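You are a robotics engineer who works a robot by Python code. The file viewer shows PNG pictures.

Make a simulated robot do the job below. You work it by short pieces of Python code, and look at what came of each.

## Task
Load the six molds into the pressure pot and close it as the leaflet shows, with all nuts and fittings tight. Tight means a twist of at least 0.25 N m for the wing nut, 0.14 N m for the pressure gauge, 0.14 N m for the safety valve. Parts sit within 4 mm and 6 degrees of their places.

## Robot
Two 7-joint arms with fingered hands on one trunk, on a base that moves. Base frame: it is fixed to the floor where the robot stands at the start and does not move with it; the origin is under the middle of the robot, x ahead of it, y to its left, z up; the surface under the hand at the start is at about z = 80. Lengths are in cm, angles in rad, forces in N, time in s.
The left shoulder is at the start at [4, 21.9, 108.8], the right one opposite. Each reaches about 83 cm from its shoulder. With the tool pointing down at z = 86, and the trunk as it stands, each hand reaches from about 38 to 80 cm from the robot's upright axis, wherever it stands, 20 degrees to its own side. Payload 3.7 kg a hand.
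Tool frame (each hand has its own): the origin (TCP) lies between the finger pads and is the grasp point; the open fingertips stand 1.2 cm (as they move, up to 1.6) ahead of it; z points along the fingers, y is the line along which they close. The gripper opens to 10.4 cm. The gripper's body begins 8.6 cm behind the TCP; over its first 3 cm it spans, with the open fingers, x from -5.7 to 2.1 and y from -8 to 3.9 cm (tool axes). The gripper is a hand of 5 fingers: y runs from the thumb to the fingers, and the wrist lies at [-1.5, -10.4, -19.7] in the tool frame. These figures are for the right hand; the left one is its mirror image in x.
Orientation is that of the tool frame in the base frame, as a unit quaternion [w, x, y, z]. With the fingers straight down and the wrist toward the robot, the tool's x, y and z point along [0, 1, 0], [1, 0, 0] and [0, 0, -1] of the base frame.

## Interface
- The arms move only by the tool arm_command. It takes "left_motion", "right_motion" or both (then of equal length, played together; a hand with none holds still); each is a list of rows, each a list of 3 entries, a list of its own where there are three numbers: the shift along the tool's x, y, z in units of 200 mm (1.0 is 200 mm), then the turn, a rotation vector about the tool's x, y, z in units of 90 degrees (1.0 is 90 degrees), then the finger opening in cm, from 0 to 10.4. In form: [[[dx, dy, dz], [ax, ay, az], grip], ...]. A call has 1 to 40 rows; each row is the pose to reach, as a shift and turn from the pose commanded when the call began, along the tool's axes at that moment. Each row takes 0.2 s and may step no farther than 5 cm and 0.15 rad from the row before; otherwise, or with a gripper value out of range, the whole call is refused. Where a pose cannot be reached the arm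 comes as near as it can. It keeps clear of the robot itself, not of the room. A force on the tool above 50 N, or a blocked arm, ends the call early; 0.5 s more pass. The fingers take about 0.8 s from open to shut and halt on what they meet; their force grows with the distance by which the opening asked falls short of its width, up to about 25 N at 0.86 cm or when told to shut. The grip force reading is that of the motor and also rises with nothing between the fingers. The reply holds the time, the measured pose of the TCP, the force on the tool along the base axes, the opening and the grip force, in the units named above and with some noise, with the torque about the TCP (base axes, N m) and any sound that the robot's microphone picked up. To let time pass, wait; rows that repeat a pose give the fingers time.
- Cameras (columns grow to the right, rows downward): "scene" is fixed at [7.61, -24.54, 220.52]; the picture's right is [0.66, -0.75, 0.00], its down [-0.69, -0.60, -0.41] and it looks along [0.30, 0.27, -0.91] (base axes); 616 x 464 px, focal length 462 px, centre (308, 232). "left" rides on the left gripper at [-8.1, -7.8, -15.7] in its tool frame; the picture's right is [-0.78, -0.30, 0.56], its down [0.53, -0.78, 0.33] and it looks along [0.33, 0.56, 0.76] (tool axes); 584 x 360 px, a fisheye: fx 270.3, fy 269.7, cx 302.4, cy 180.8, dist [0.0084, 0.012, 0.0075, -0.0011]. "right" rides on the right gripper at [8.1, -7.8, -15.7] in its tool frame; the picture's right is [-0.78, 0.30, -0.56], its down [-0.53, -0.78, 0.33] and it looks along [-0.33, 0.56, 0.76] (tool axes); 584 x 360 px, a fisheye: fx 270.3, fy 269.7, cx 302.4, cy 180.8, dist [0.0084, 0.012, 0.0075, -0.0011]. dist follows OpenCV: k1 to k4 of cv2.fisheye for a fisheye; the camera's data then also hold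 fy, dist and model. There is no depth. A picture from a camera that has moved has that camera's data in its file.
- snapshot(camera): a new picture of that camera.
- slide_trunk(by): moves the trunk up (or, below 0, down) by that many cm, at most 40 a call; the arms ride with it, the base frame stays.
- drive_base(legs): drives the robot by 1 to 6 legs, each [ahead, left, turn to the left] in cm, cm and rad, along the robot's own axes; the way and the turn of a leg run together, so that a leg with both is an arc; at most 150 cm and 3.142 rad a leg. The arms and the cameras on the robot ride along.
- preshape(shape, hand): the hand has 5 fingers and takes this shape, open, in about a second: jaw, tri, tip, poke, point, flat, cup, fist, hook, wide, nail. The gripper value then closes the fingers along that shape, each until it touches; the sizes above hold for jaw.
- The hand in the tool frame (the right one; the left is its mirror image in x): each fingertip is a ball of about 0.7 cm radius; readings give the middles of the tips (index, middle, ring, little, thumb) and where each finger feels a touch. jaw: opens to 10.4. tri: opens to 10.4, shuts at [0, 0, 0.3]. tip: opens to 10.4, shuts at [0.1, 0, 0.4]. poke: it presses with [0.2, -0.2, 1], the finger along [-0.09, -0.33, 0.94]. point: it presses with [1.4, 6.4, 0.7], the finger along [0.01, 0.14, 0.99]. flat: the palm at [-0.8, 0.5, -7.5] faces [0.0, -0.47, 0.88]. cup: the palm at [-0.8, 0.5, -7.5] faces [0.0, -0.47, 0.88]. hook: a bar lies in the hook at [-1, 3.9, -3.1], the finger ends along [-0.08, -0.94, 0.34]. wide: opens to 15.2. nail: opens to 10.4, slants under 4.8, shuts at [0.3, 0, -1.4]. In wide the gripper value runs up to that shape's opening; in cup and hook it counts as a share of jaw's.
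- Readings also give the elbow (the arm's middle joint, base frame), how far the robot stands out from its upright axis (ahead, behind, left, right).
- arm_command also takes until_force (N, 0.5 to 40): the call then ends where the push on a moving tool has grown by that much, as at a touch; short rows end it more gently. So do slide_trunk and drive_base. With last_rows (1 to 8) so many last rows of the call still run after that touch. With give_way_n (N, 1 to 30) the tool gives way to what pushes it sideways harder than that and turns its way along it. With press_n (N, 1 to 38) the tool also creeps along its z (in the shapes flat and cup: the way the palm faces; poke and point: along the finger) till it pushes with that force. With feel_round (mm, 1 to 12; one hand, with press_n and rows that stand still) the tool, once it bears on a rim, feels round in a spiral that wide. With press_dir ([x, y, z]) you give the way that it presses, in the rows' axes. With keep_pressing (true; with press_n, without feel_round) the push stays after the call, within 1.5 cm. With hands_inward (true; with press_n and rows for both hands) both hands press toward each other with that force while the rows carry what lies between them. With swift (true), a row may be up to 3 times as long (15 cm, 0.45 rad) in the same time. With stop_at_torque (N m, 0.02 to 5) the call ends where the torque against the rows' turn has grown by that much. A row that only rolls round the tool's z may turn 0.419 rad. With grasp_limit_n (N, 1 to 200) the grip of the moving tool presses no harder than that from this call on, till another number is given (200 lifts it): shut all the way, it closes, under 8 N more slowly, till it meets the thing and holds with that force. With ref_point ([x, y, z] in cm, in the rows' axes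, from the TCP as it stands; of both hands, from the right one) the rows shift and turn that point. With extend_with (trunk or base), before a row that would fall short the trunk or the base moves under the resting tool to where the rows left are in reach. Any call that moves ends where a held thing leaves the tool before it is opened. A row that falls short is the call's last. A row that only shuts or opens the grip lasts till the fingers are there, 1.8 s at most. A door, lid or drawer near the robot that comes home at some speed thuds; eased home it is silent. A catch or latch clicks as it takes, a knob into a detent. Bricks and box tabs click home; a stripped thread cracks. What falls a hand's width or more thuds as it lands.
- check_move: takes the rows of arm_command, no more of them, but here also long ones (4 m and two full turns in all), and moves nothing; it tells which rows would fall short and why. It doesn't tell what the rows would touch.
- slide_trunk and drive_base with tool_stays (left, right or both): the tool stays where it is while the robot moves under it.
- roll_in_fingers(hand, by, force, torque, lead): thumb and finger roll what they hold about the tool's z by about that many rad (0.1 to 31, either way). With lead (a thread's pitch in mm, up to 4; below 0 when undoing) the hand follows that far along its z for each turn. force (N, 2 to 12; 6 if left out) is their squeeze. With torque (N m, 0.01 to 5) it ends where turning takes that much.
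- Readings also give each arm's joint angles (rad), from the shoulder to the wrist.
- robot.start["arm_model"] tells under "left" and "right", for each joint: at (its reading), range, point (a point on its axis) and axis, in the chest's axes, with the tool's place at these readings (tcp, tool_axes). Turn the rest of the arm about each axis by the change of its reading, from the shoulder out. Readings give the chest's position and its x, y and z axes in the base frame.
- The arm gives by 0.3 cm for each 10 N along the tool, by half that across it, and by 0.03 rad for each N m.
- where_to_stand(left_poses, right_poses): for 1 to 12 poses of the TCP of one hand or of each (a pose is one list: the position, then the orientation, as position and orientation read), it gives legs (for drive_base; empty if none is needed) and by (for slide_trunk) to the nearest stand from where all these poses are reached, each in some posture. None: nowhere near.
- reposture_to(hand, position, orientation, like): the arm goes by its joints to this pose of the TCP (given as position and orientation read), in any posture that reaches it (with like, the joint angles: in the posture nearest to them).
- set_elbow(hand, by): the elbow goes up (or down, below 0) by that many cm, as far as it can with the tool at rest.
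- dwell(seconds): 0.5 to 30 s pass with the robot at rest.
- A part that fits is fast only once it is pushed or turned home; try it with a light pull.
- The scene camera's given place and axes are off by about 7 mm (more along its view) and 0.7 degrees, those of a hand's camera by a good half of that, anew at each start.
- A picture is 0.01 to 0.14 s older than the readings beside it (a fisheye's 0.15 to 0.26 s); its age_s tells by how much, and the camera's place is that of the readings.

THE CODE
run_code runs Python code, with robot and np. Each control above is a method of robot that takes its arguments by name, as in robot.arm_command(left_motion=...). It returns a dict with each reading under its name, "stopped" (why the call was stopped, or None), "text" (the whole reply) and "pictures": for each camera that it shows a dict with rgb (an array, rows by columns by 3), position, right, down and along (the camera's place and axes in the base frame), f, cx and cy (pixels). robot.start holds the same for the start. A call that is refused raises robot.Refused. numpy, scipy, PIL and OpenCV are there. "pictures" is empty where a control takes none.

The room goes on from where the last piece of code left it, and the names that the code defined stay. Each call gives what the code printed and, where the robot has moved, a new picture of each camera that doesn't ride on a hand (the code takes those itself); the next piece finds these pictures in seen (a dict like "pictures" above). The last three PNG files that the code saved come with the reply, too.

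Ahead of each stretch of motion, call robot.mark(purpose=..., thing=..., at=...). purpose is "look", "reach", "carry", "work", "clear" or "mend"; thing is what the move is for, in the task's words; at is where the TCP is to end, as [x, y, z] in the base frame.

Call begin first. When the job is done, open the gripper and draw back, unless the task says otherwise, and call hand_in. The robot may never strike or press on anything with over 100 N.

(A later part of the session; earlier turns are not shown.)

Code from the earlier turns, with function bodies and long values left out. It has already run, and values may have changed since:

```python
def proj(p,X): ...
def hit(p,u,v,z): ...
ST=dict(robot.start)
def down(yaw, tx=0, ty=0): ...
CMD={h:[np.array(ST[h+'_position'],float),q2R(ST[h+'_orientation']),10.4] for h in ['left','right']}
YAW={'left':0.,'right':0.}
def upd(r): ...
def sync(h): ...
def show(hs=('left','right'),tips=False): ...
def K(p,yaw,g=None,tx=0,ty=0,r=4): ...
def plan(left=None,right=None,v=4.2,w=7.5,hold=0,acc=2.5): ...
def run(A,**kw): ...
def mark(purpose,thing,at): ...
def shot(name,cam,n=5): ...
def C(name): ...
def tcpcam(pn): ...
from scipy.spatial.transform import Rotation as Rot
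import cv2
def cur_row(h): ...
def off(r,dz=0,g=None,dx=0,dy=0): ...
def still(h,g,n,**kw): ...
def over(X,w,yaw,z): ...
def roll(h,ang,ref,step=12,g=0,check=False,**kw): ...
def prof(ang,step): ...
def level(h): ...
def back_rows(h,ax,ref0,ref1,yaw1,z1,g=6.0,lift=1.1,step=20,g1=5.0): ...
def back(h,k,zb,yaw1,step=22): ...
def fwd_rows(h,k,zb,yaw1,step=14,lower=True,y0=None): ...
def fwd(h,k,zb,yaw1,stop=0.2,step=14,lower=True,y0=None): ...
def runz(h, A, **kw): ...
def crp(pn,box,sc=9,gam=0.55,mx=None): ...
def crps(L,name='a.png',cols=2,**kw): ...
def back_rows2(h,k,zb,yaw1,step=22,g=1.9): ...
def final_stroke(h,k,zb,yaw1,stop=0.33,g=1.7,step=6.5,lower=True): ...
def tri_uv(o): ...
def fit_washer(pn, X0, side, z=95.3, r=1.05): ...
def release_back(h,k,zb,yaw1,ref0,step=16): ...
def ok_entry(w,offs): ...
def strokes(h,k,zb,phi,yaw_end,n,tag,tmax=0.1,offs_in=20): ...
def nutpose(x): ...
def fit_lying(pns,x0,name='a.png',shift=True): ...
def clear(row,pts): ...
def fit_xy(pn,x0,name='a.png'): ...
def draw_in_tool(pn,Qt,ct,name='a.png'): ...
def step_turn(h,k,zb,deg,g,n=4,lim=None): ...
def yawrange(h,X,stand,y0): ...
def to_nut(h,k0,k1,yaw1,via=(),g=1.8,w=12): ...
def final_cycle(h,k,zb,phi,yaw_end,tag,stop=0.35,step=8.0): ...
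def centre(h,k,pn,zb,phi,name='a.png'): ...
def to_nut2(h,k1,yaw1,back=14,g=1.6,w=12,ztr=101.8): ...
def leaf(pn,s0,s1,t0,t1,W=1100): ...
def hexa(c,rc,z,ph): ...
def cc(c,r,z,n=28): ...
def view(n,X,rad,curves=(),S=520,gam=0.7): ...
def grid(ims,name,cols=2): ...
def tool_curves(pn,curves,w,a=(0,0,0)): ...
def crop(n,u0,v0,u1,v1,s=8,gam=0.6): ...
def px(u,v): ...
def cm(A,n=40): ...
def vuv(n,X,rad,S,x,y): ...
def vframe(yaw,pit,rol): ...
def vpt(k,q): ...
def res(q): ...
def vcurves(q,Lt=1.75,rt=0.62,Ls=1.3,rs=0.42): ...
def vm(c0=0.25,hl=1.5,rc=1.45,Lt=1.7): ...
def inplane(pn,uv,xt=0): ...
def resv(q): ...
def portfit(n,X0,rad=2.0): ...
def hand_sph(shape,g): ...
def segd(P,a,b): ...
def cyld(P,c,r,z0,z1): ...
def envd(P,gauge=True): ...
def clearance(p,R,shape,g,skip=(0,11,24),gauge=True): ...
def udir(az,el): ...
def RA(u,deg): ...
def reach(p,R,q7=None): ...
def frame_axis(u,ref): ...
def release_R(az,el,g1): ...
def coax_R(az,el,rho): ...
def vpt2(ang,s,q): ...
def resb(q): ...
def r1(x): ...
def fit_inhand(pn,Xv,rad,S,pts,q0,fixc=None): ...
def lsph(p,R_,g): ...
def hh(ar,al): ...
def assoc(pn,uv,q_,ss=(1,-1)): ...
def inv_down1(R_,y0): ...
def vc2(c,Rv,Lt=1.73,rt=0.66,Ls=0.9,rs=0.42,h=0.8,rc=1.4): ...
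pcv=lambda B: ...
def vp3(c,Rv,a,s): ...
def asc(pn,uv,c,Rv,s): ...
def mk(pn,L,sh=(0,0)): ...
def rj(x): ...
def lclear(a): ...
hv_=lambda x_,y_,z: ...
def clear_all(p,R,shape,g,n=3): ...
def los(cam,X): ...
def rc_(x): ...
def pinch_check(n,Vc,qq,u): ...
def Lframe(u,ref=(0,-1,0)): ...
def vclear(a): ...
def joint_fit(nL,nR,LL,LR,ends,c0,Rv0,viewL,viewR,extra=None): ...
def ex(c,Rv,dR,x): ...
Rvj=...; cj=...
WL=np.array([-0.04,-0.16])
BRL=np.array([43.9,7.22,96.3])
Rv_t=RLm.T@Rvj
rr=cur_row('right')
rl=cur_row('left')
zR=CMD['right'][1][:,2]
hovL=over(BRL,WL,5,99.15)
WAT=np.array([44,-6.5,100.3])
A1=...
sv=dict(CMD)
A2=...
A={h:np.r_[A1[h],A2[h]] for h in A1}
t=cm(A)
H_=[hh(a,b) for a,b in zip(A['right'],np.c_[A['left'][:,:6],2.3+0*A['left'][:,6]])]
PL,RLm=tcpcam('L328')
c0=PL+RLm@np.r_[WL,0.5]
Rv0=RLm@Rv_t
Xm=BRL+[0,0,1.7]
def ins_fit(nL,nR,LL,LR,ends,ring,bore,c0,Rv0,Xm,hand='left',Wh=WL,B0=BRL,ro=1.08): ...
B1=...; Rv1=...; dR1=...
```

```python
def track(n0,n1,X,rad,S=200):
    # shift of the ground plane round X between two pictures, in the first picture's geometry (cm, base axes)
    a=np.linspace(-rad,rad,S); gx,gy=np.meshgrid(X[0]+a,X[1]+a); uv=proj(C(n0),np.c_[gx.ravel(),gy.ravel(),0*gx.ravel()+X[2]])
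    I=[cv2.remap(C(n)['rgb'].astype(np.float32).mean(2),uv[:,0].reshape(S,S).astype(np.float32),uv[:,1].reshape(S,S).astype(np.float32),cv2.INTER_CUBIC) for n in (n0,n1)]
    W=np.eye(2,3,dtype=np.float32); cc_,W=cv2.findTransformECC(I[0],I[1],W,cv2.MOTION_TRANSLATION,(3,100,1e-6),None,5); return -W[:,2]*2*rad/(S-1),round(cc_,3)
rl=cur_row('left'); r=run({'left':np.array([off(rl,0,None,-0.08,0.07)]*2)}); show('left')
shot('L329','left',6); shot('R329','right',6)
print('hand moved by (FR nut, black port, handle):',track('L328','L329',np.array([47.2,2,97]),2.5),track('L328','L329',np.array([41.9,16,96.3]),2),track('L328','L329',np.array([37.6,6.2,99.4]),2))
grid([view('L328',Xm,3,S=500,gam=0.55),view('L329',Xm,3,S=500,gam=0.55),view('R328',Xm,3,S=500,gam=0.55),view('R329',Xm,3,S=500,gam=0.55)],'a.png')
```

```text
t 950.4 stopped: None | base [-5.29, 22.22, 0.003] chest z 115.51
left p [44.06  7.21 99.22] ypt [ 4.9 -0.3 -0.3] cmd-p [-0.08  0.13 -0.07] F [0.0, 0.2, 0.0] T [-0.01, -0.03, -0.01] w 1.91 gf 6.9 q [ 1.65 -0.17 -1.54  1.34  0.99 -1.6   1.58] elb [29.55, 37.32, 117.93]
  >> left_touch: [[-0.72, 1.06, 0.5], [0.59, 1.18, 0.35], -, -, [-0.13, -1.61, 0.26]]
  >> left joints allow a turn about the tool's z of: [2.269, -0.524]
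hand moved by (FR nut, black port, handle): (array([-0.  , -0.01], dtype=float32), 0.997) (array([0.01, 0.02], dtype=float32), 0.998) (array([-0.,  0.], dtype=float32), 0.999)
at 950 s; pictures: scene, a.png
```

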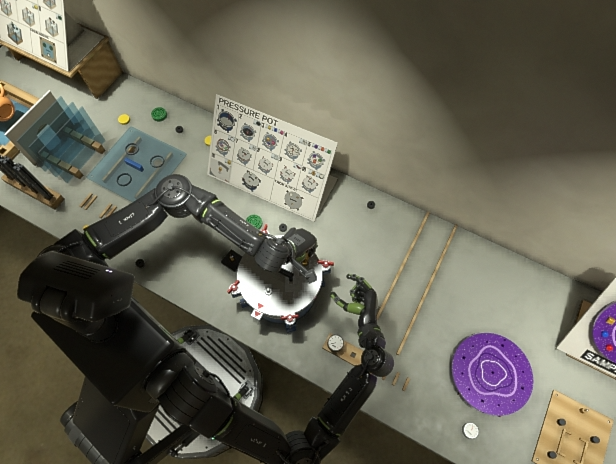

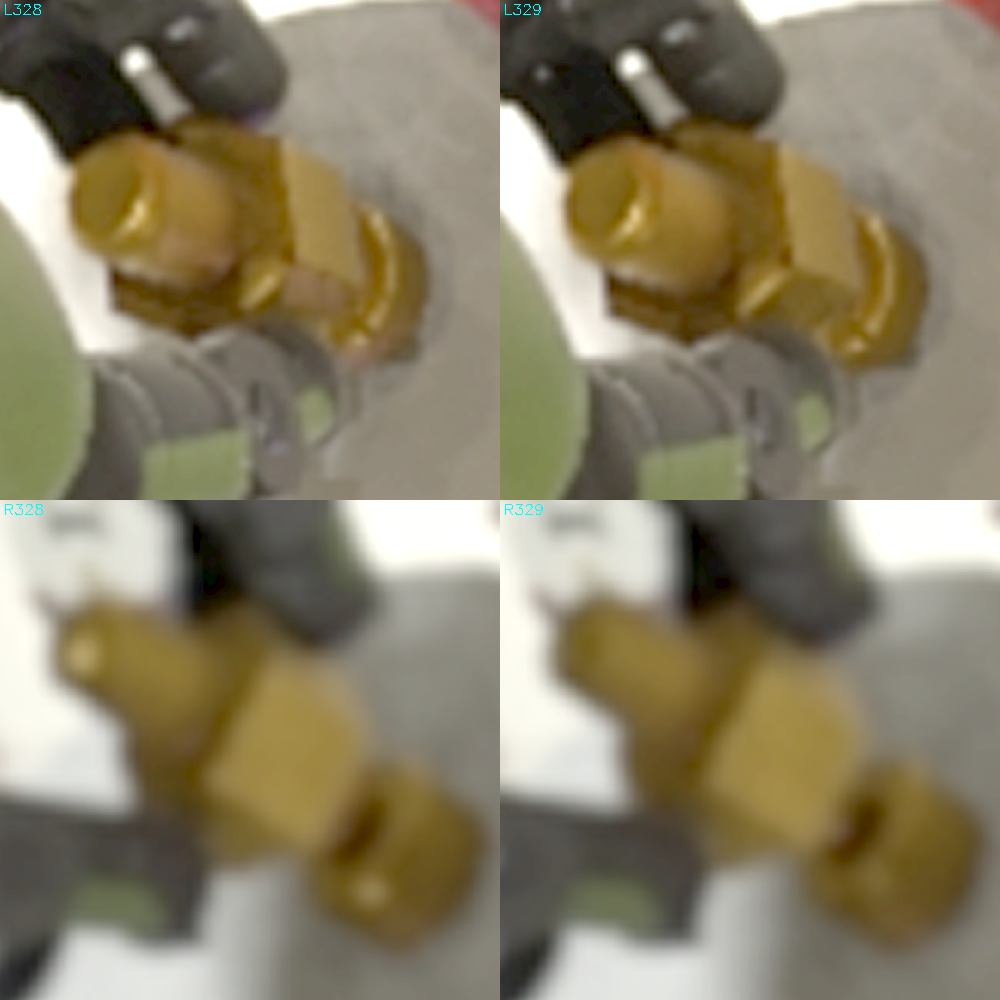

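```python
def trunk(by,**kw):
    r=upd(robot.slide_trunk(by=by,**kw))
    for h in ('left','right'): g=CMD[h][2]; CMD[h][0]=CMD[h][0]+[0,0,by]
    return r
mark('work','safety valve',[44.05,7.2,98.0])
r=trunk(-0.7); show(tips=True)
shot('L330','left',6); shot('R330','right',6)
print(tcpcam('L329')[0],tcpcam('L330')[0])
def fixview(n,u,v,r=36,S=500,gam=0.55):
    a=np.linspace(-r,r,S); gu,gv=np.meshgrid(u+a,v+a); im=cv2.remap(C(n)['rgb'],gu.astype(np.float32),gv.astype(np.float32),cv2.INTER_CUBIC).astype(float)
    im=(255*np.clip(im/np.percentile(im,98),0,1)**gam).astype(np.uint8).copy(); cv2.putText(im,n,(3,14),cv2.FONT_HERSHEY_SIMPLEX,0.5,(0,255,255),1); return im
uvL=proj(C('L329'),Xm)
grid([fixview('L329',*uvL,44),fixview('L330',*uvL,44),view('R329',Xm,3,S=500,gam=0.55),view('R330',Xm,3,S=500,gam=0.55)],'a.png')
```

```text
t 951.3 stopped: None | base [-5.29, 22.23, 0.003] chest z 114.66
left p [44.05  7.31 98.54] ypt [ 5.  -0.3 -0.2] cmd-p [-0.07  0.03 -0.09] F [-0.4, 0.9, 0.9] T [0.01, -0.04, 0.0] w 1.71 gf 7.2 q [ 1.67 -0.18 -1.56  1.34  1.01 -1.59  1.58] elb [29.09, 37.17, 117.93]
  tips [[-0.86, 1.33, 0.43], [0.91, 1.37, 0.44], [2.49, -0.44, -6.65], [3.69, -0.49, -6.93], [-0.14, -1.81, 0.28]]
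right p [44.06 -6.53 99.67] ypt [-0.2  0.  72.3] cmd-p [-0.06  0.03 -0.07] F [-0.4, -0.4, 0.6] T [0.02, -0.01, -0.01] w 5.14 gf 0.0 q [ 0.22  0.95  0.04  1.64 -1.13  1.   -2.8 ] elb [4.66, -25.09, 96.93]
  tips [[0.02, 3.38, 0.61], [-0.89, -0.37, -4.68], [-2.53, -0.62, -5.51], [-3.75, -0.74, -6.21], [0.03, -3.37, 0.36]]
  >> left_touch: [[-0.81, 1.14, 0.41], [0.45, 1.25, 1.12], -, -, [-0.14, -1.55, 0.29]]
[43.91  7.21 99.25] [43.97  7.22 98.46]
at 951 s; pictures: scene, a.png
```

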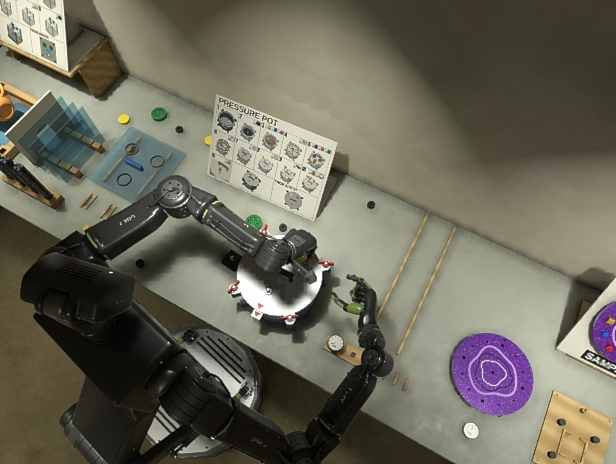

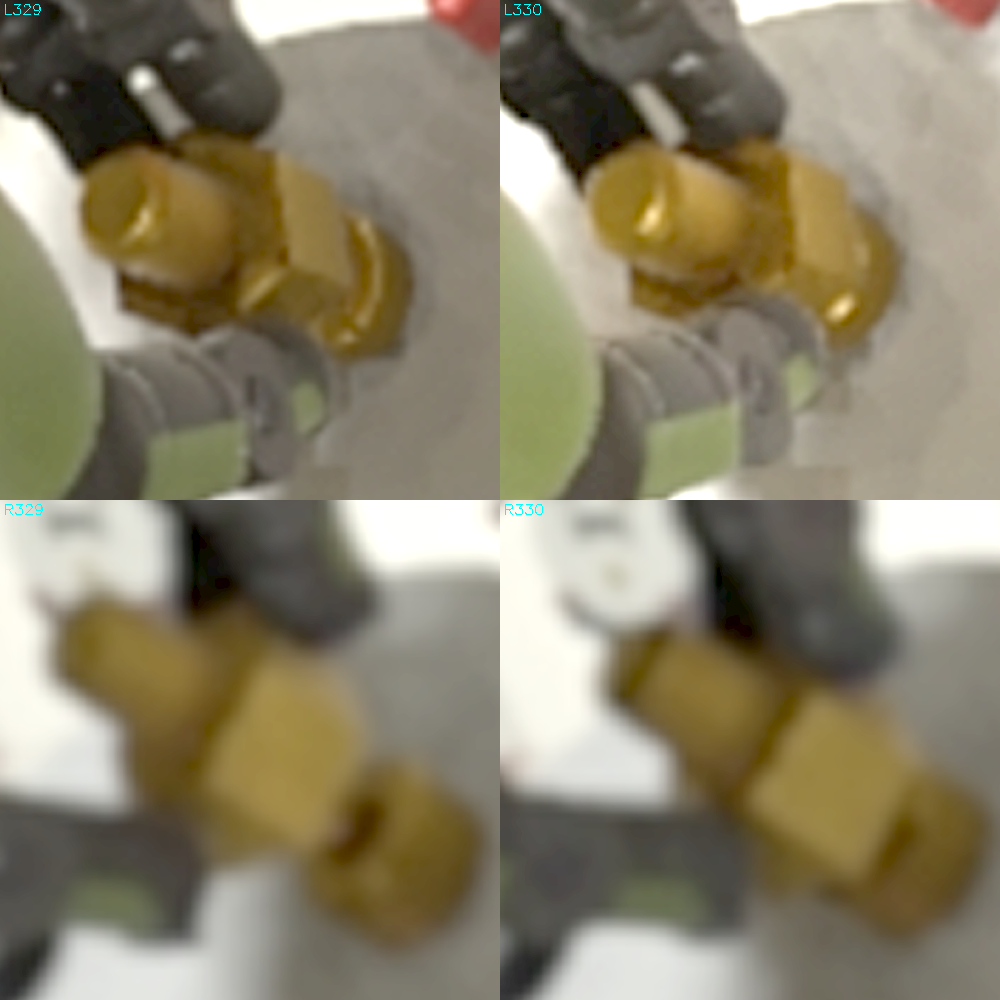

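```python
shot('L331','left',6); shot('R331','right',6)
PL,RLm=tcpcam('L331'); print(PL)
cseat=np.r_[B1[:2],96.3+0.8+0.45]; Rvu=Rot.align_vectors([[0,0,1]],[Rv1[:,0]])[0].as_matrix()@Rv1
grid([view('L331',Xm,3,S=660,gam=0.55),view('R331',Xm,3,S=660,gam=0.55),view('L331',Xm,3,vc2(cseat,Rvu)+pcv(B1),S=660,gam=0.55),view('R331',Xm,3,[m+dR1 for m in vc2(cseat,Rvu)+pcv(B1)],S=660,gam=0.55)],'a.png')
```

```text
[43.97  7.22 98.46]
at 951 s; pictures: a.png
```

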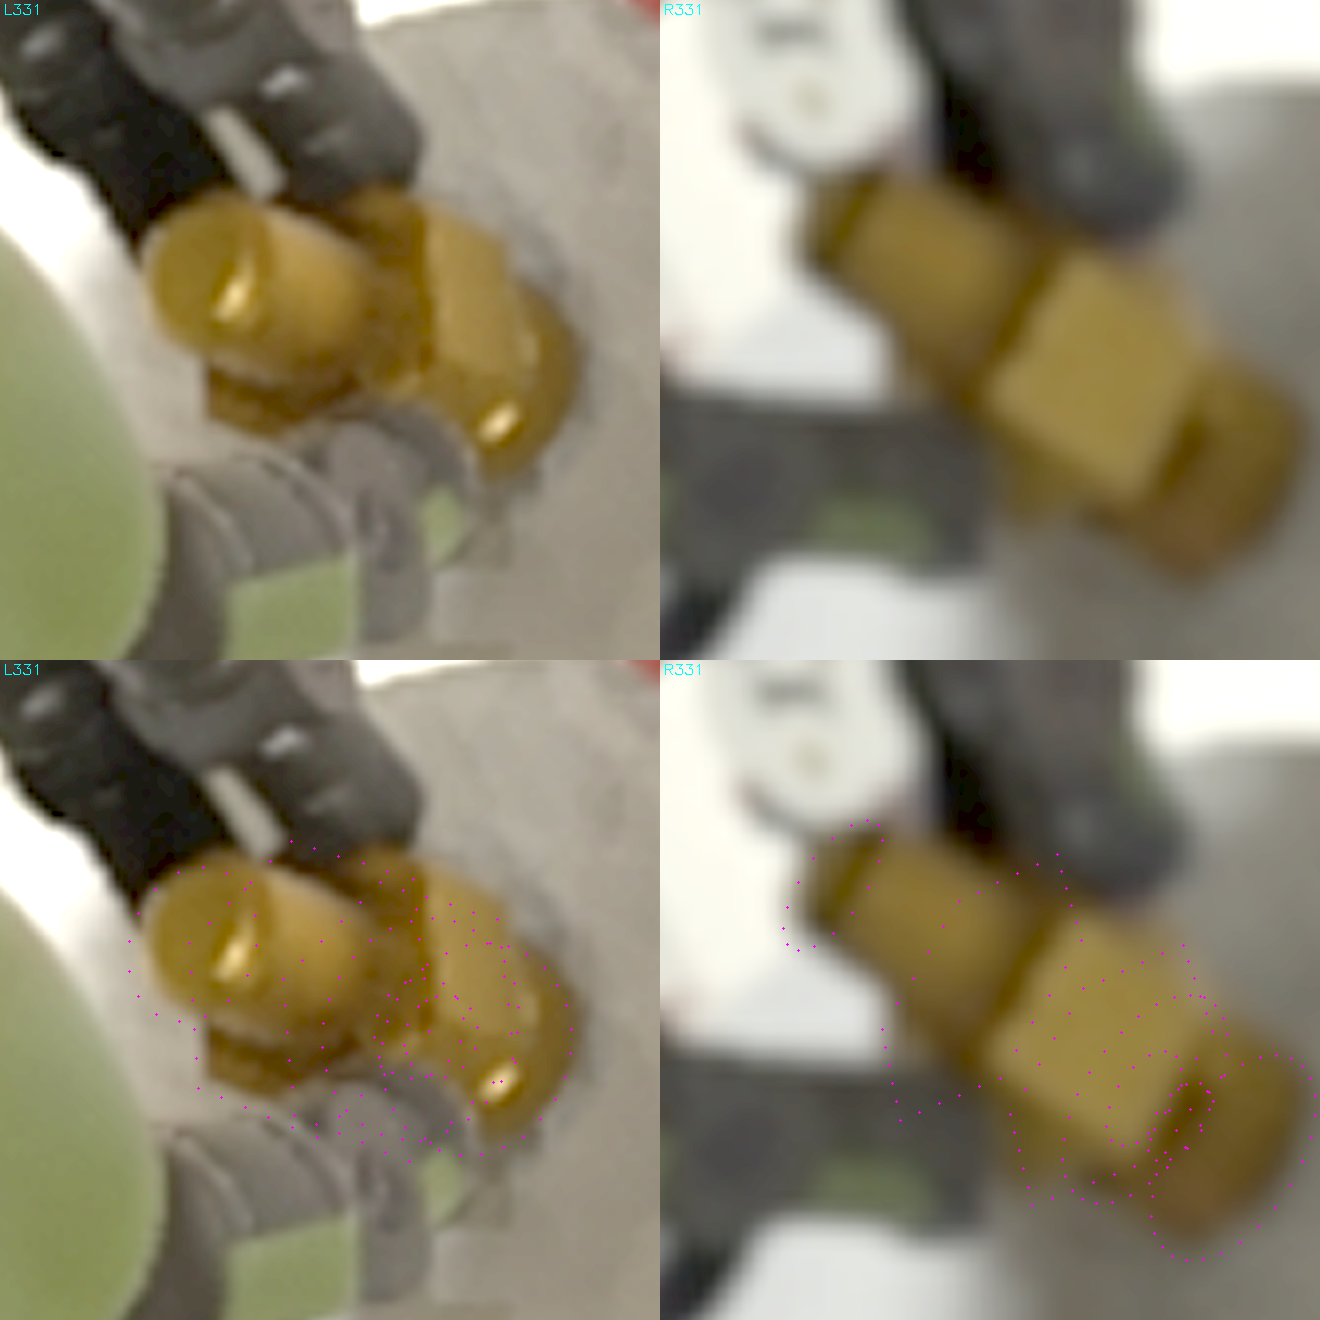

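```python
r=upd(robot.dwell(seconds=0.5)); show('left',True)
shot('L332','left',6); shot('R332','right',6)
grid([view('L332',Xm,3,S=660,gam=0.55),view('R332',Xm,3,S=660,gam=0.55)],'a.png')
```

```text
t 951.8 stopped: None | base [-5.29, 22.23, 0.003] chest z 114.66
left p [44.01  7.31 98.57] ypt [ 5.  -0.3 -0.2] cmd-p [-0.03  0.03 -0.12] F [0.9, 0.6, 1.4] T [0.06, -0.06, 0.04] w 1.55 gf 7.0 q [ 1.67 -0.18 -1.56  1.34  1.01 -1.59  1.58] elb [29.09, 37.17, 117.93]
  tips [[-0.86, 1.33, 0.43], [0.91, 1.37, 0.44], [2.49, -0.44, -6.65], [3.69, -0.49, -6.93], [-0.14, -1.81, 0.28]]
  >> left_mean force: [0.66, 0.91, 1.06]
  >> left_touch: [[-0.84, 1.1, 0.47], [0.52, 1.22, 1.08], -, -, [-0.13, -1.51, 0.29]]
  >> right_mean force: [0.17, -0.12, -0.06]
at 952 s; pictures: scene, a.png
```

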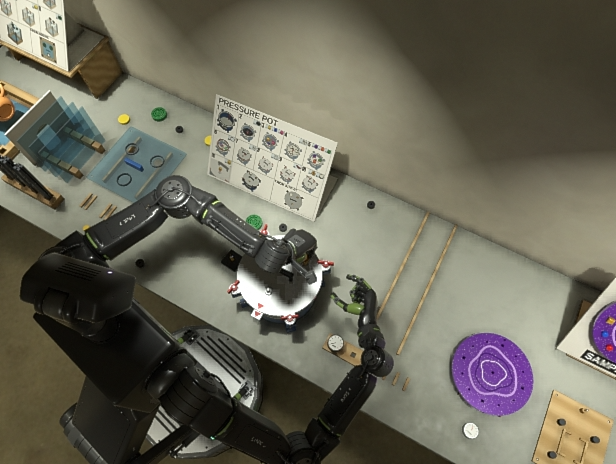

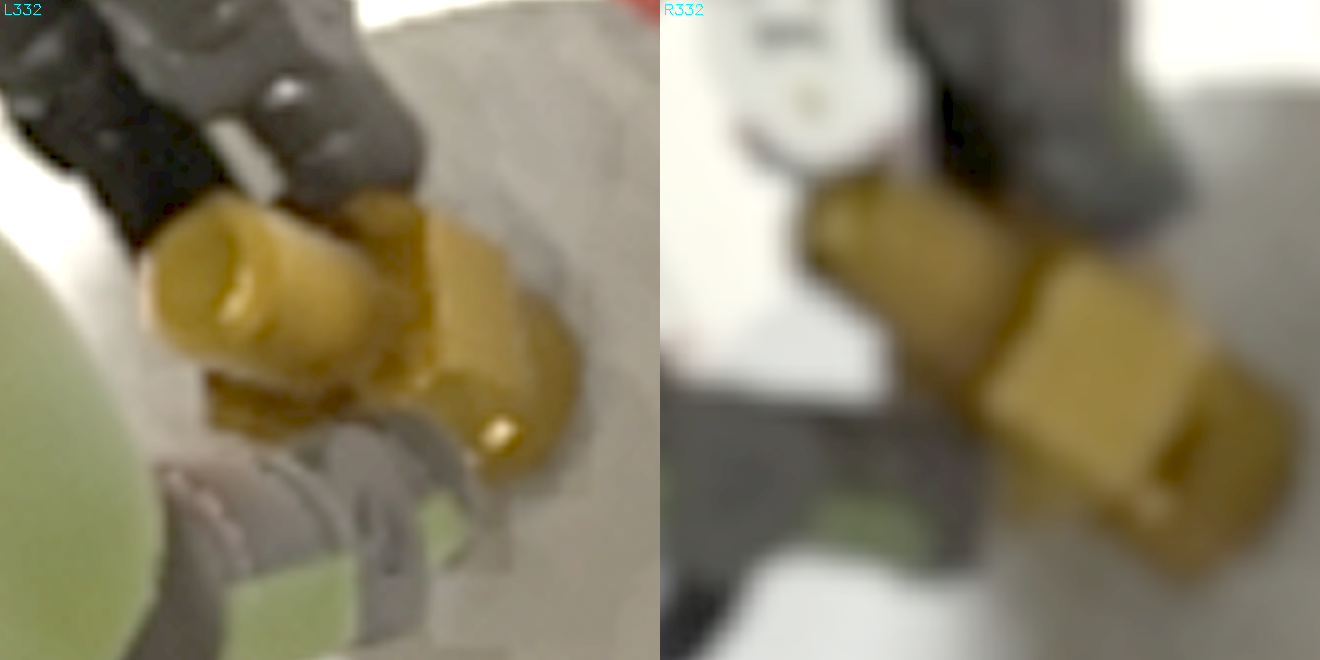

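```python
mark('work','safety valve',[44.0,7.3,98.2])
f=prof(118,8.2); rows=[[[0,0,float(min(0.3,0.1*(i+1))/20)],[0,0,float(118*s/90)],0.] for i,s in enumerate(f)]
print(robot.check_move(left_motion=rows)['text'][:120])
y0=YAW['left']; r=upd(robot.arm_command(left_motion=rows,ref_point=[-0.05,-0.07,0.],stop_at_torque=0.12)); YAW['left']=y0-(118 if not r['stopped'] else 60); sync('left'); show('left',True)
shot('L333','left',6); shot('R333','right',6)
grid([view('L333',Xm,3,S=660,gam=0.55),view('R333',Xm,3,S=660,gam=0.55)],'a.png')
```

```text
every row is in reach
left fingertips at the last pose, as now bent (base frame): [[42.6, 6.3, 97.8], [44.2, 5.5, 97.8],
t 955.5 stopped: None | base [-5.29, 22.23, 0.003] chest z 114.85
left p [43.99  7.05 98.36] ypt [-113.1   -0.9    0.3] cmd-p [0. 0. 0.] F [2.7, -1.1, 4.7] T [-0.02, -0.01, 0.07] w 1.71 gf 6.8 q [ 1.56 -0.14 -1.39  0.78  2.01 -1.36 -1.09] elb [29.71, 38.43, 114.94]
  tips [[-0.86, 1.33, 0.43], [0.91, 1.37, 0.44], [2.49, -0.44, -6.65], [3.69, -0.49, -6.93], [-0.14, -1.81, 0.28]]
  >> left_touch: [[-0.85, 1.08, 0.36], [0.48, 1.25, 1.11], -, -, [-0.05, -1.57, 0.26]]
  >> left joints allow a turn about the tool's z of: [0.175, -2.618]
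at 955 s; pictures: scene, a.png
```

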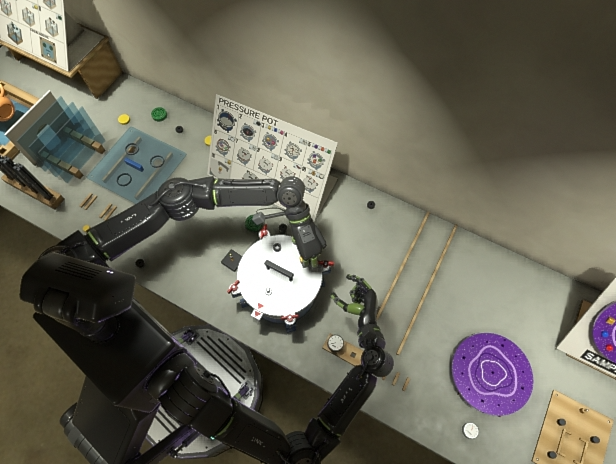

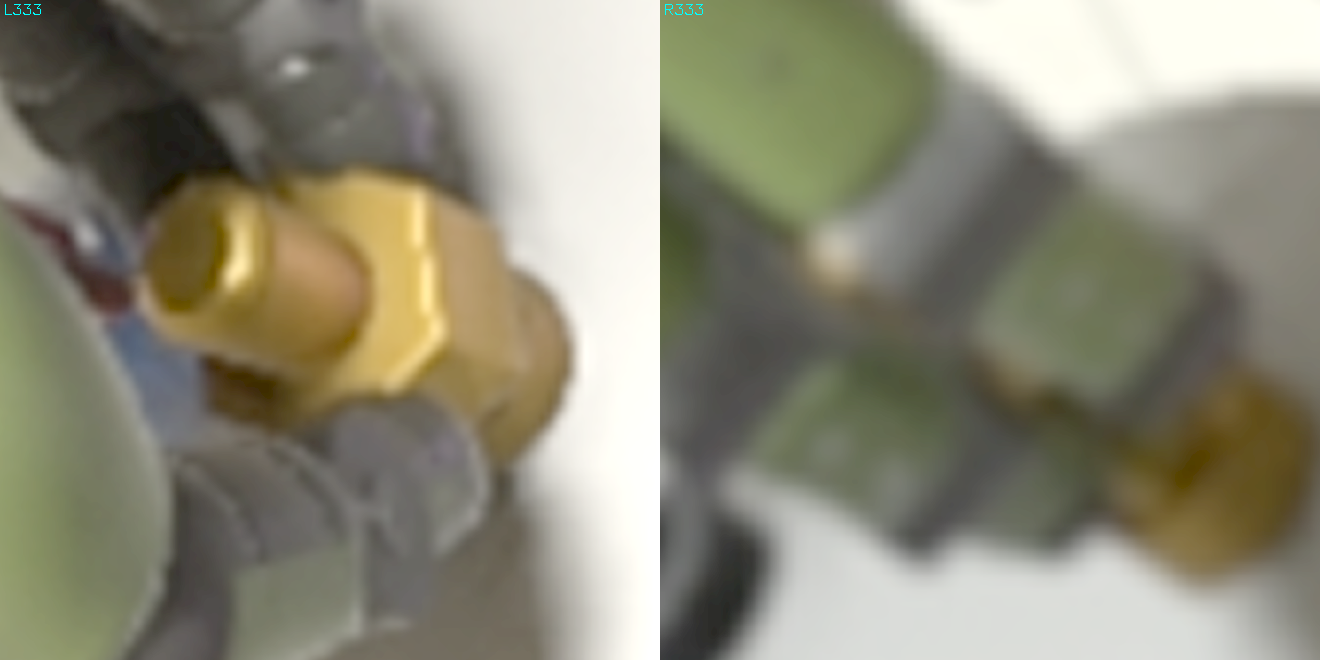

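```python
BR=np.array([43.9,7.18,96.3]); WATL=np.array([41,30,102.5])
upd(robot.preshape(shape='tri',hand='right')); CMD['right'][2]=10.4
rl=cur_row('left'); rr=cur_row('right')
mark('clear','safety valve',WATL)
A1=np.array([off(rl,0.08,2.8),off(rl,0.1,3.6),off(rl,0.6,3.6),off(rl,2.0,3.6)])
sv=dict(CMD); CMD['left']=[A1[-1][:3].copy(),CMD['left'][1],3.6]
A2=plan(left=[K(rl[:3]+[0,1.5,6.5],-100,3.6,r=3),K((42,22,106),-40,3.6,0,-30,r=5),K(WATL,0,3.6,0,-70)],v=3,w=8,hold=0)['left']; CMD['left']=sv['left']
AL=np.r_[A1,A2]
hv=over(BR,[0,-0.12],45,101.8)
AR=plan(right=[K((44,-5,105),15,5,0,35,r=4),K(hv+[0,-1,2],42,4.2,r=2),K(hv,45,4.0)],v=2,w=6.5,hold=2)['right']
n0=9; AR=np.r_[np.repeat(rr[None],n0,0),AR]; AR[:n0,6]=np.linspace(10.4,6,n0); AR[n0:,6]=np.minimum(AR[n0:,6],6); n=max(len(AL),len(AR))
AL=np.r_[AL,np.repeat(AL[-1:],n-len(AL),0)]; AR=np.r_[AR,np.repeat(AR[-1:],n-len(AR),0)]; A={'left':AL,'right':AR}
t=cm(A); H_=[hh(a,b) for a,b in zip(AR,AL)]; print(n,t[:200],H_,[clear_all(a[:3],down(*a[3:6]),'tri',a[6],1)[0][0] for a in AR],[lclear(a) for a in AL])
```

```text
28 every row is in reach
left fingertips at the last pose, as now bent (base frame): [[42.2, 29.2, 103.2], [42.3, 29.9, 101.5], [40.5, 37.0, 102.5], [40.4, 37.8, 101.5], [39.1, 29.6, 102.5]]
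right finger [7.7, 7.6, 7.7, 8.2, 8.6, 9.8, 11.5, 13.0, 14.5, 15.9, 17.1, 18.2, 19.4, 20.8, 22.2, 23.4, 23.7, 23.5, 22.9, 22.4, 21.6, 20.9, 19.7, 18.1, 17.3, 17.1, 17.1, 17.1] [5.2, 5.2, 5.2, 5.2, 5.3, 5.3, 5.3, 5.4, 5.4, 5.5, 5.7, 5.7, 5.9, 6.2, 6.5, 7.0, 6.9, 6.3, 5.8, 5.5, 5.4, 5.4, 5.2, 4.4, 3.7, 3.5, 3.5, 3.5] [1.4, 1.4, 1.7, 2.6, 3.0, 4.1, 5.6, 6.2, 6.6, 7.0, 7.4, 7.3, 7.1, 7.2, 7.2, 6.7, 6.1, 5.7, 5.6, 5.7, 6.1, 6.7, 7.1, 7.3, 7.3, 7.3, 7.3, 7.3]
at 957 s; pictures: scene
```

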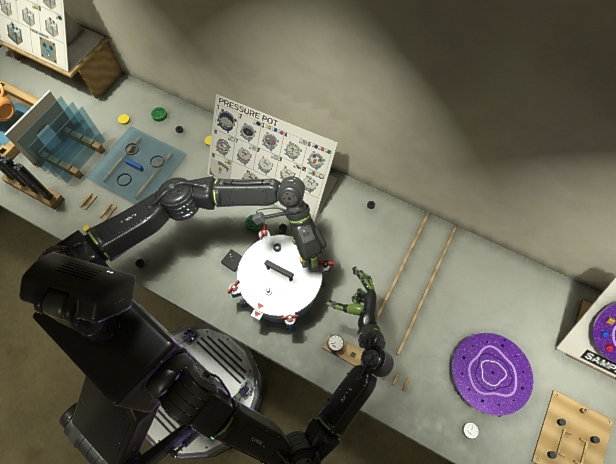

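```python
r=run(A); show(tips=True)
shot('L334','left',6); shot('R334','right',6)
cs=np.r_[BR[:2],97.55]; Rvu=vframe(0,-90,0)
grid([view('L334',Xm,3.3,S=600,gam=0.55),view('R334',Xm,3.3,S=600,gam=0.55),view('L334',Xm,3.3,vc2(cs,Rvu)+pcv(BR),S=600,gam=0.55),view('R334',Xm,3.3,vc2(cs,Rvu)+pcv(BR),S=600,gam=0.55)],'a.png')
print(tcpcam('R334')[0])
```

```text
t 966.4 stopped: None | base [-5.29, 22.22, 0.003] chest z 114.65
left p [ 40.88  29.95 102.32] ypt [  0.1   0.1 -69.3] cmd-p [0.12 0.05 0.18] F [-0.1, 0.5, 0.0] T [-0.02, 0.02, 0.05] w 3.56 gf 0.1 q [ 1.28  1.13 -1.47  2.15  0.87 -0.24  1.87] elb [13.25, 72.45, 110.94]
  tips [[-0.93, 2.51, 0.36], [0.94, 2.5, 0.39], [2.52, -0.66, -5.53], [3.57, -0.76, -6.19], [-0.06, -2.53, 0.34]]
right p [ 43.93   7.08 101.94] ypt [44.8 -0.2  0.2] cmd-p [ 0.05  0.18 -0.14] F [-0.5, 0.1, -0.7] T [-0.01, -0.01, -0.02] w 3.99 gf 0.0 q [ 1.16  0.78 -0.77  1.88 -1.82  1.48 -3.01] elb [20.62, -20.33, 106.78]
  tips [[0.91, 2.67, 0.41], [-0.91, 2.67, 0.46], [-2.53, -0.62, -5.51], [-3.62, -0.81, -6.19], [0.03, -2.75, 0.31]]
  >> left_mean force: [-0.04, -0.17, 0.02]
  >> right_mean force: [-0.17, 0.04, -0.01]
  >> left joints allow a turn about the tool's z of: [6.283, -2.793]
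  >> right joints allow a turn about the tool's z of: [6.283, 0.0]
[ 43.91   7.31 101.9 ]
at 966 s; pictures: scene, a.png
```

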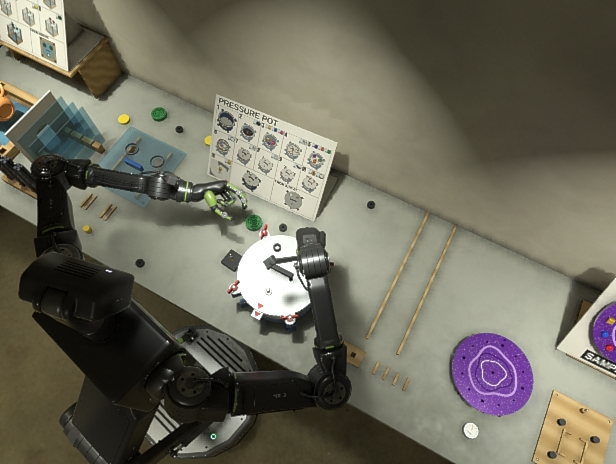

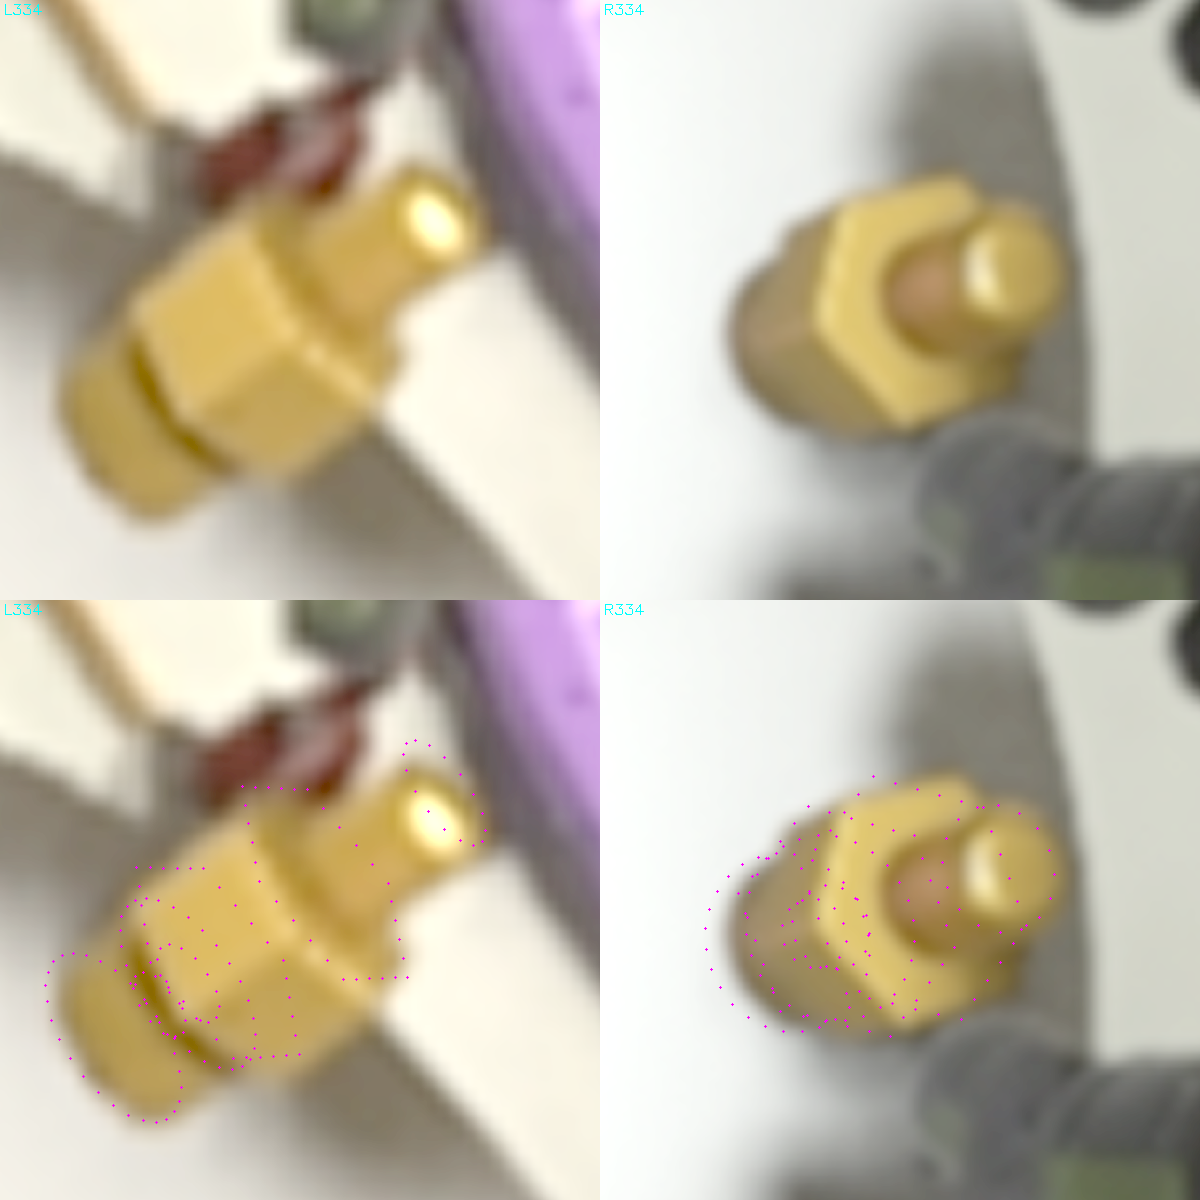

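```python
mark('reach','safety valve',[44.1,7.2,97.8])
P,Rm=tcpcam('R334'); des=np.array([44.085,7.185,97.8]); d=des-P; r0=cur_row('right')
A=plan(right=[K(r0[:3]+d*[1,1,0.3],44,3.9,r=0.5),K(r0[:3]+d,44,3.7)],v=1.3,hold=1)
r=run(A); show('right')
shot('R335','right',5); P,Rm=tcpcam('R335'); print(P)
X_=P+Rm@[0,-0.12,0.3]
grid([view('R335',X_,3.3,S=600,gam=0.55),view('R335',X_,3.3,vc2(X_,vframe(25,-90,0))+pcv(X_),S=600,gam=0.55)],'a.png')
print(roll('right',340,[0,-0.12],check=True,g=3.7))
```

```text
t 967.9 stopped: None | base [-5.29, 22.22, 0.003] chest z 114.8
right p [44.16  7.31 97.89] ypt [44.1 -0.1  0.4] cmd-p [-0.   -0.17 -0.19] F [1.5, 0.3, -0.4] T [0.0, 0.02, 0.0] w 3.7 gf 0.0 q [ 1.08  0.81 -0.82  1.89 -1.87  1.38 -3.01] elb [19.59, -21.09, 105.22]
  >> right joints allow a turn about the tool's z of: [6.109, 0.0]
[44.34  7.24 97.79]
every row is in reach
at 968 s; pictures: scene, a.png
```

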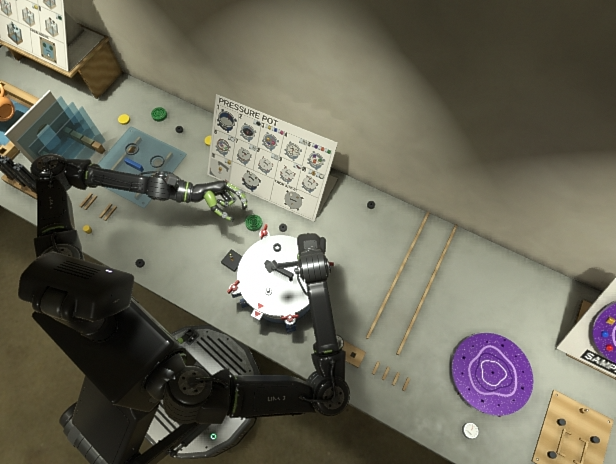

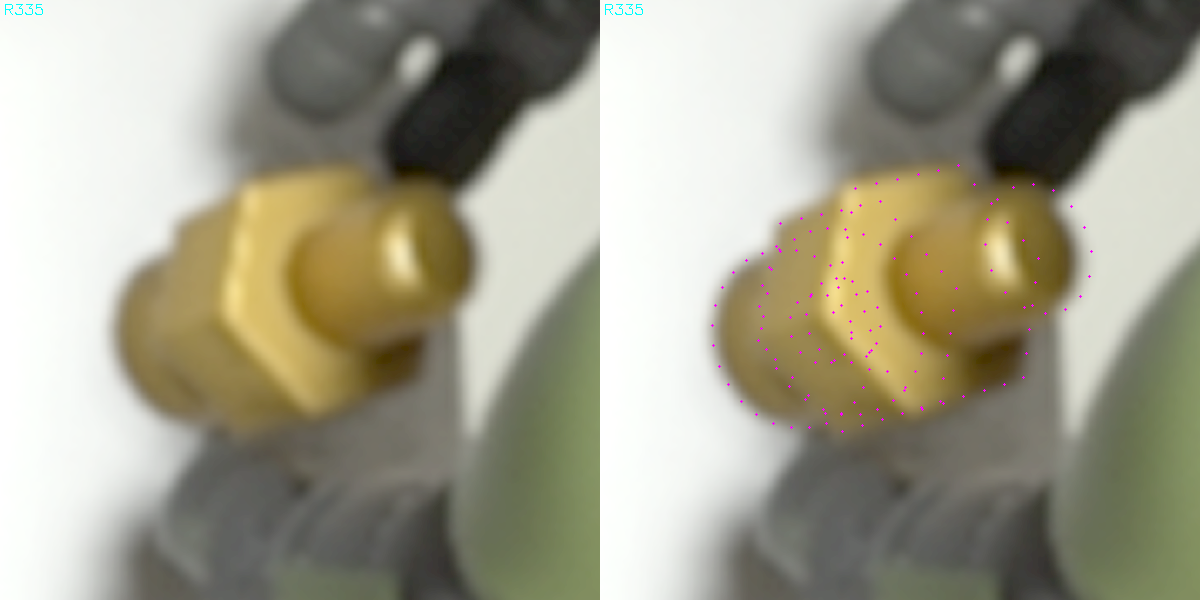

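```python
AXV=(P+Rm@[0,-0.12,0])[:2]; REFV=np.array([0,-0.12])
mark('work','safety valve',[44.1,7.2,97.7])
r=still('right',0,2,grasp_limit_n=12); show('right',True)
r=roll('right',340,REFV,step=12,stop_at_torque=0.12); show('right',True)
shot('R336','right',5); shot('L336','left',5); P,Rm=tcpcam('R336'); X_=P+Rm@[0,-0.12,0.3]
grid([view('R336',X_,3.3,S=600,gam=0.55),view('L336',Xm,3.3,S=600,gam=0.55)],'a.png')
```

```text
t 969.8 stopped: None | base [-5.29, 22.23, 0.003] chest z 114.8
right p [44.21  7.36 97.92] ypt [44.  -0.2  0.2] cmd-p [0. 0. 0.] F [1.9, 1.0, 0.5] T [-0.01, -0.02, -0.04] w 1.8 gf 11.6 q [ 1.08  0.81 -0.82  1.89 -1.87  1.38 -3.01] elb [19.59, -21.09, 105.22]
  tips [[0.93, 1.5, 0.49], [-0.75, 1.28, 0.4], [-2.5, -0.69, -6.34], [-3.61, -0.82, -6.81], [-0.09, -2.16, 0.29]]
  >> left_mean force: [0.07, -0.2, -0.01]
  >> right_mean force: [0.82, 0.56, 0.22]
  >> right_touch: [[0.65, 1.01, 0.37], [-0.6, 0.92, 0.4], -, -, [-0.01, -1.69, 0.31]]
  >> right joints allow a turn about the tool's z of: [6.109, 0.0]
t 976.4 stopped: None | base [-5.29, 22.22, 0.003] chest z 114.96
right p [44.16  7.29 97.77] ypt [-296.1   -0.3    0.1] cmd-p [0. 0. 0.] F [4.7, 1.5, 1.4] T [0.04, -0.02, -0.01] w 1.87 gf 11.9 q [ 2.14  0.8  -2.28  1.76 -0.88  0.65  2.57] elb [19.16, -20.88, 126.76]
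  tips [[0.86, 1.5, 0.43], [-0.86, 1.39, 0.46], [-2.54, -0.52, -6.61], [-3.66, -0.45, -7.1], [0.02, -2.11, 0.3]]
  >> right_touch: [[0.82, 1.14, 0.4], [-0.74, 1.09, 0.38], -, -, [0.15, -1.68, 0.37]]
  >> right joints allow a turn about the tool's z of: [0.175, -5.934]
at 976 s; pictures: scene, a.png
```

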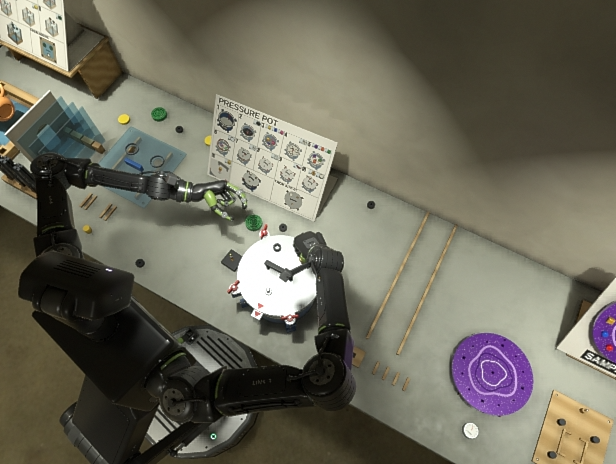

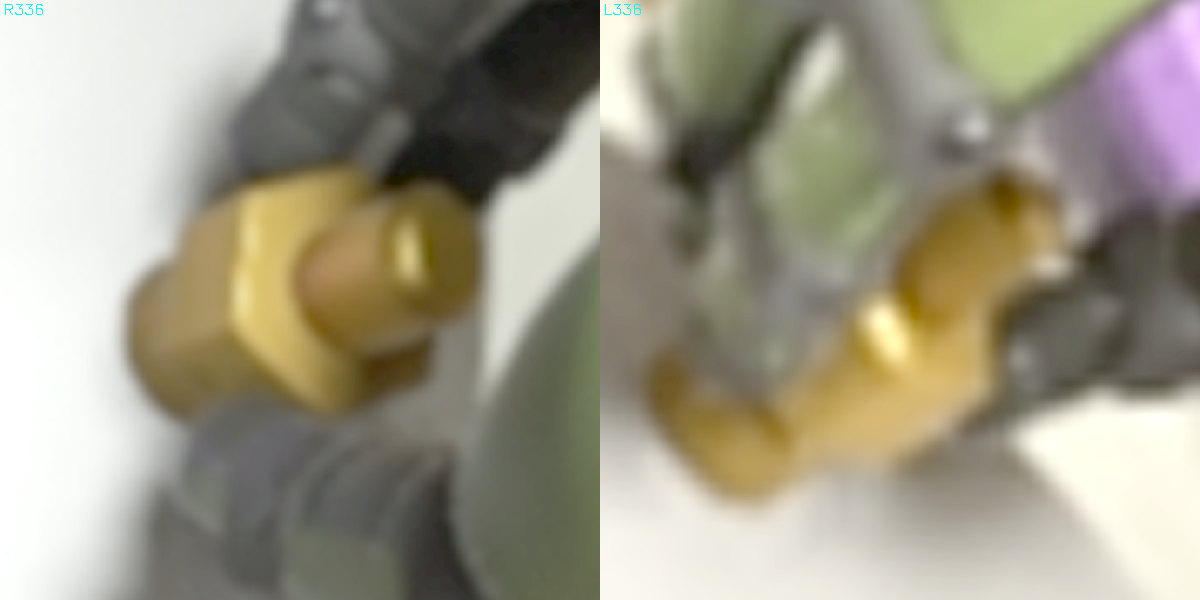

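```python
def restroke(ax,ref,z1,yaw1=40,g=3.8,g1=3.4,lift=0.9,N=12,ang=335,tq=0.12):
    Ab=back_rows('right',ax,ref,ref,yaw1,z1,g=g,lift=lift,step=20,g1=g1); Ab[0,6]=g-0.7; Ab=np.r_[Ab,Ab[-1:]]
    r=runz('right',Ab,swift=True); show('right')
    if r['stopped'] or 'short' in r['text']: return r
    r=still('right',0,2,grasp_limit_n=N); show('right',True)
    T_=[t for t in (ST.get('right_touch') or []) if t]
    if len(T_)<3 or np.linalg.norm(ST['right_contact_force'])>9: print('check the grip'); return r
    r=roll('right',ang,ref,step=12,stop_at_torque=tq); show('right',True); return r
AXV=np.array([43.98,7.15]); 
r=restroke(AXV,REFV,97.6)
shot('R337','right',5); shot('L337','left',5); P,Rm=tcpcam('R337'); X_=P+Rm@[0,-0.12,0.3]
grid([view('R337',X_,3.3,S=600,gam=0.55),view('L337',Xm,3.3,S=600,gam=0.55)],'a.png')
```

```text
t 981.5 stopped: None | base [-5.29, 22.22, 0.003] chest z 114.89
right p [44.08  7.02 97.76] ypt [40.2  0.1 -0.2] cmd-p [-0.01  0.21 -0.16] F [-0.4, 0.2, 0.0] T [-0.03, 0.03, -0.01] w 3.23 gf 0.0 q [ 2.02  0.9  -2.06  1.93 -1.57  0.74 -2.79] elb [18.11, -22.83, 123.55]
  >> right joints allow a turn about the tool's z of: [6.109, 0.0]
t 982.6 stopped: None | base [-5.29, 22.22, 0.003] chest z 114.89
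right p [44.05  7.04 97.73] ypt [40.1  0.1 -0.2] cmd-p [0. 0. 0.] F [0.2, -0.1, -0.1] T [0.02, -0.02, -0.01] w 2.47 gf 8.7 q [ 2.02  0.9  -2.06  1.93 -1.57  0.74 -2.79] elb [18.11, -22.83, 123.55]
  tips [[0.92, 1.82, 0.42], [-0.89, 1.7, 0.38], [-2.53, -0.7, -5.89], [-3.56, -0.77, -6.46], [0.06, -2.02, 0.2]]
  >> left_mean force: [0.17, 0.07, 0.46]
  >> right_mean force: [0.22, 0.27, 0.19]
  >> right_touch: [[0.73, 1.31, 0.43], [-0.7, 1.23, 0.37], -, -, [0.02, -1.45, 0.15]]
  >> right joints allow a turn about the tool's z of: [6.109, 0.0]
t 988.9 stopped: None | base [-5.29, 22.22, 0.003] chest z 114.76
right p [43.98  7.07 97.66] ypt [-294.8   -0.2    0.3] cmd-p [0. 0. 0.] F [0.6, -0.7, 0.2] T [0.0, -0.01, 0.01] w 1.8 gf 12.2 q [ 2.16  0.78 -2.32  1.74 -0.8   0.65  2.5 ] elb [19.23, -20.44, 126.47]
  tips [[0.86, 1.48, 0.36], [-0.84, 1.46, 0.38], [-2.54, -0.43, -6.59], [-3.62, -0.54, -6.98], [-0.01, -1.72, 0.37]]
  >> right_touch: [[0.68, 1.32, 0.46], [-0.67, 1.23, 0.35], -, -, [0.0, -1.45, 0.35]]
  >> right joints allow a turn about the tool's z of: [0.175, -5.934]
at 989 s; pictures: scene, a.png
```

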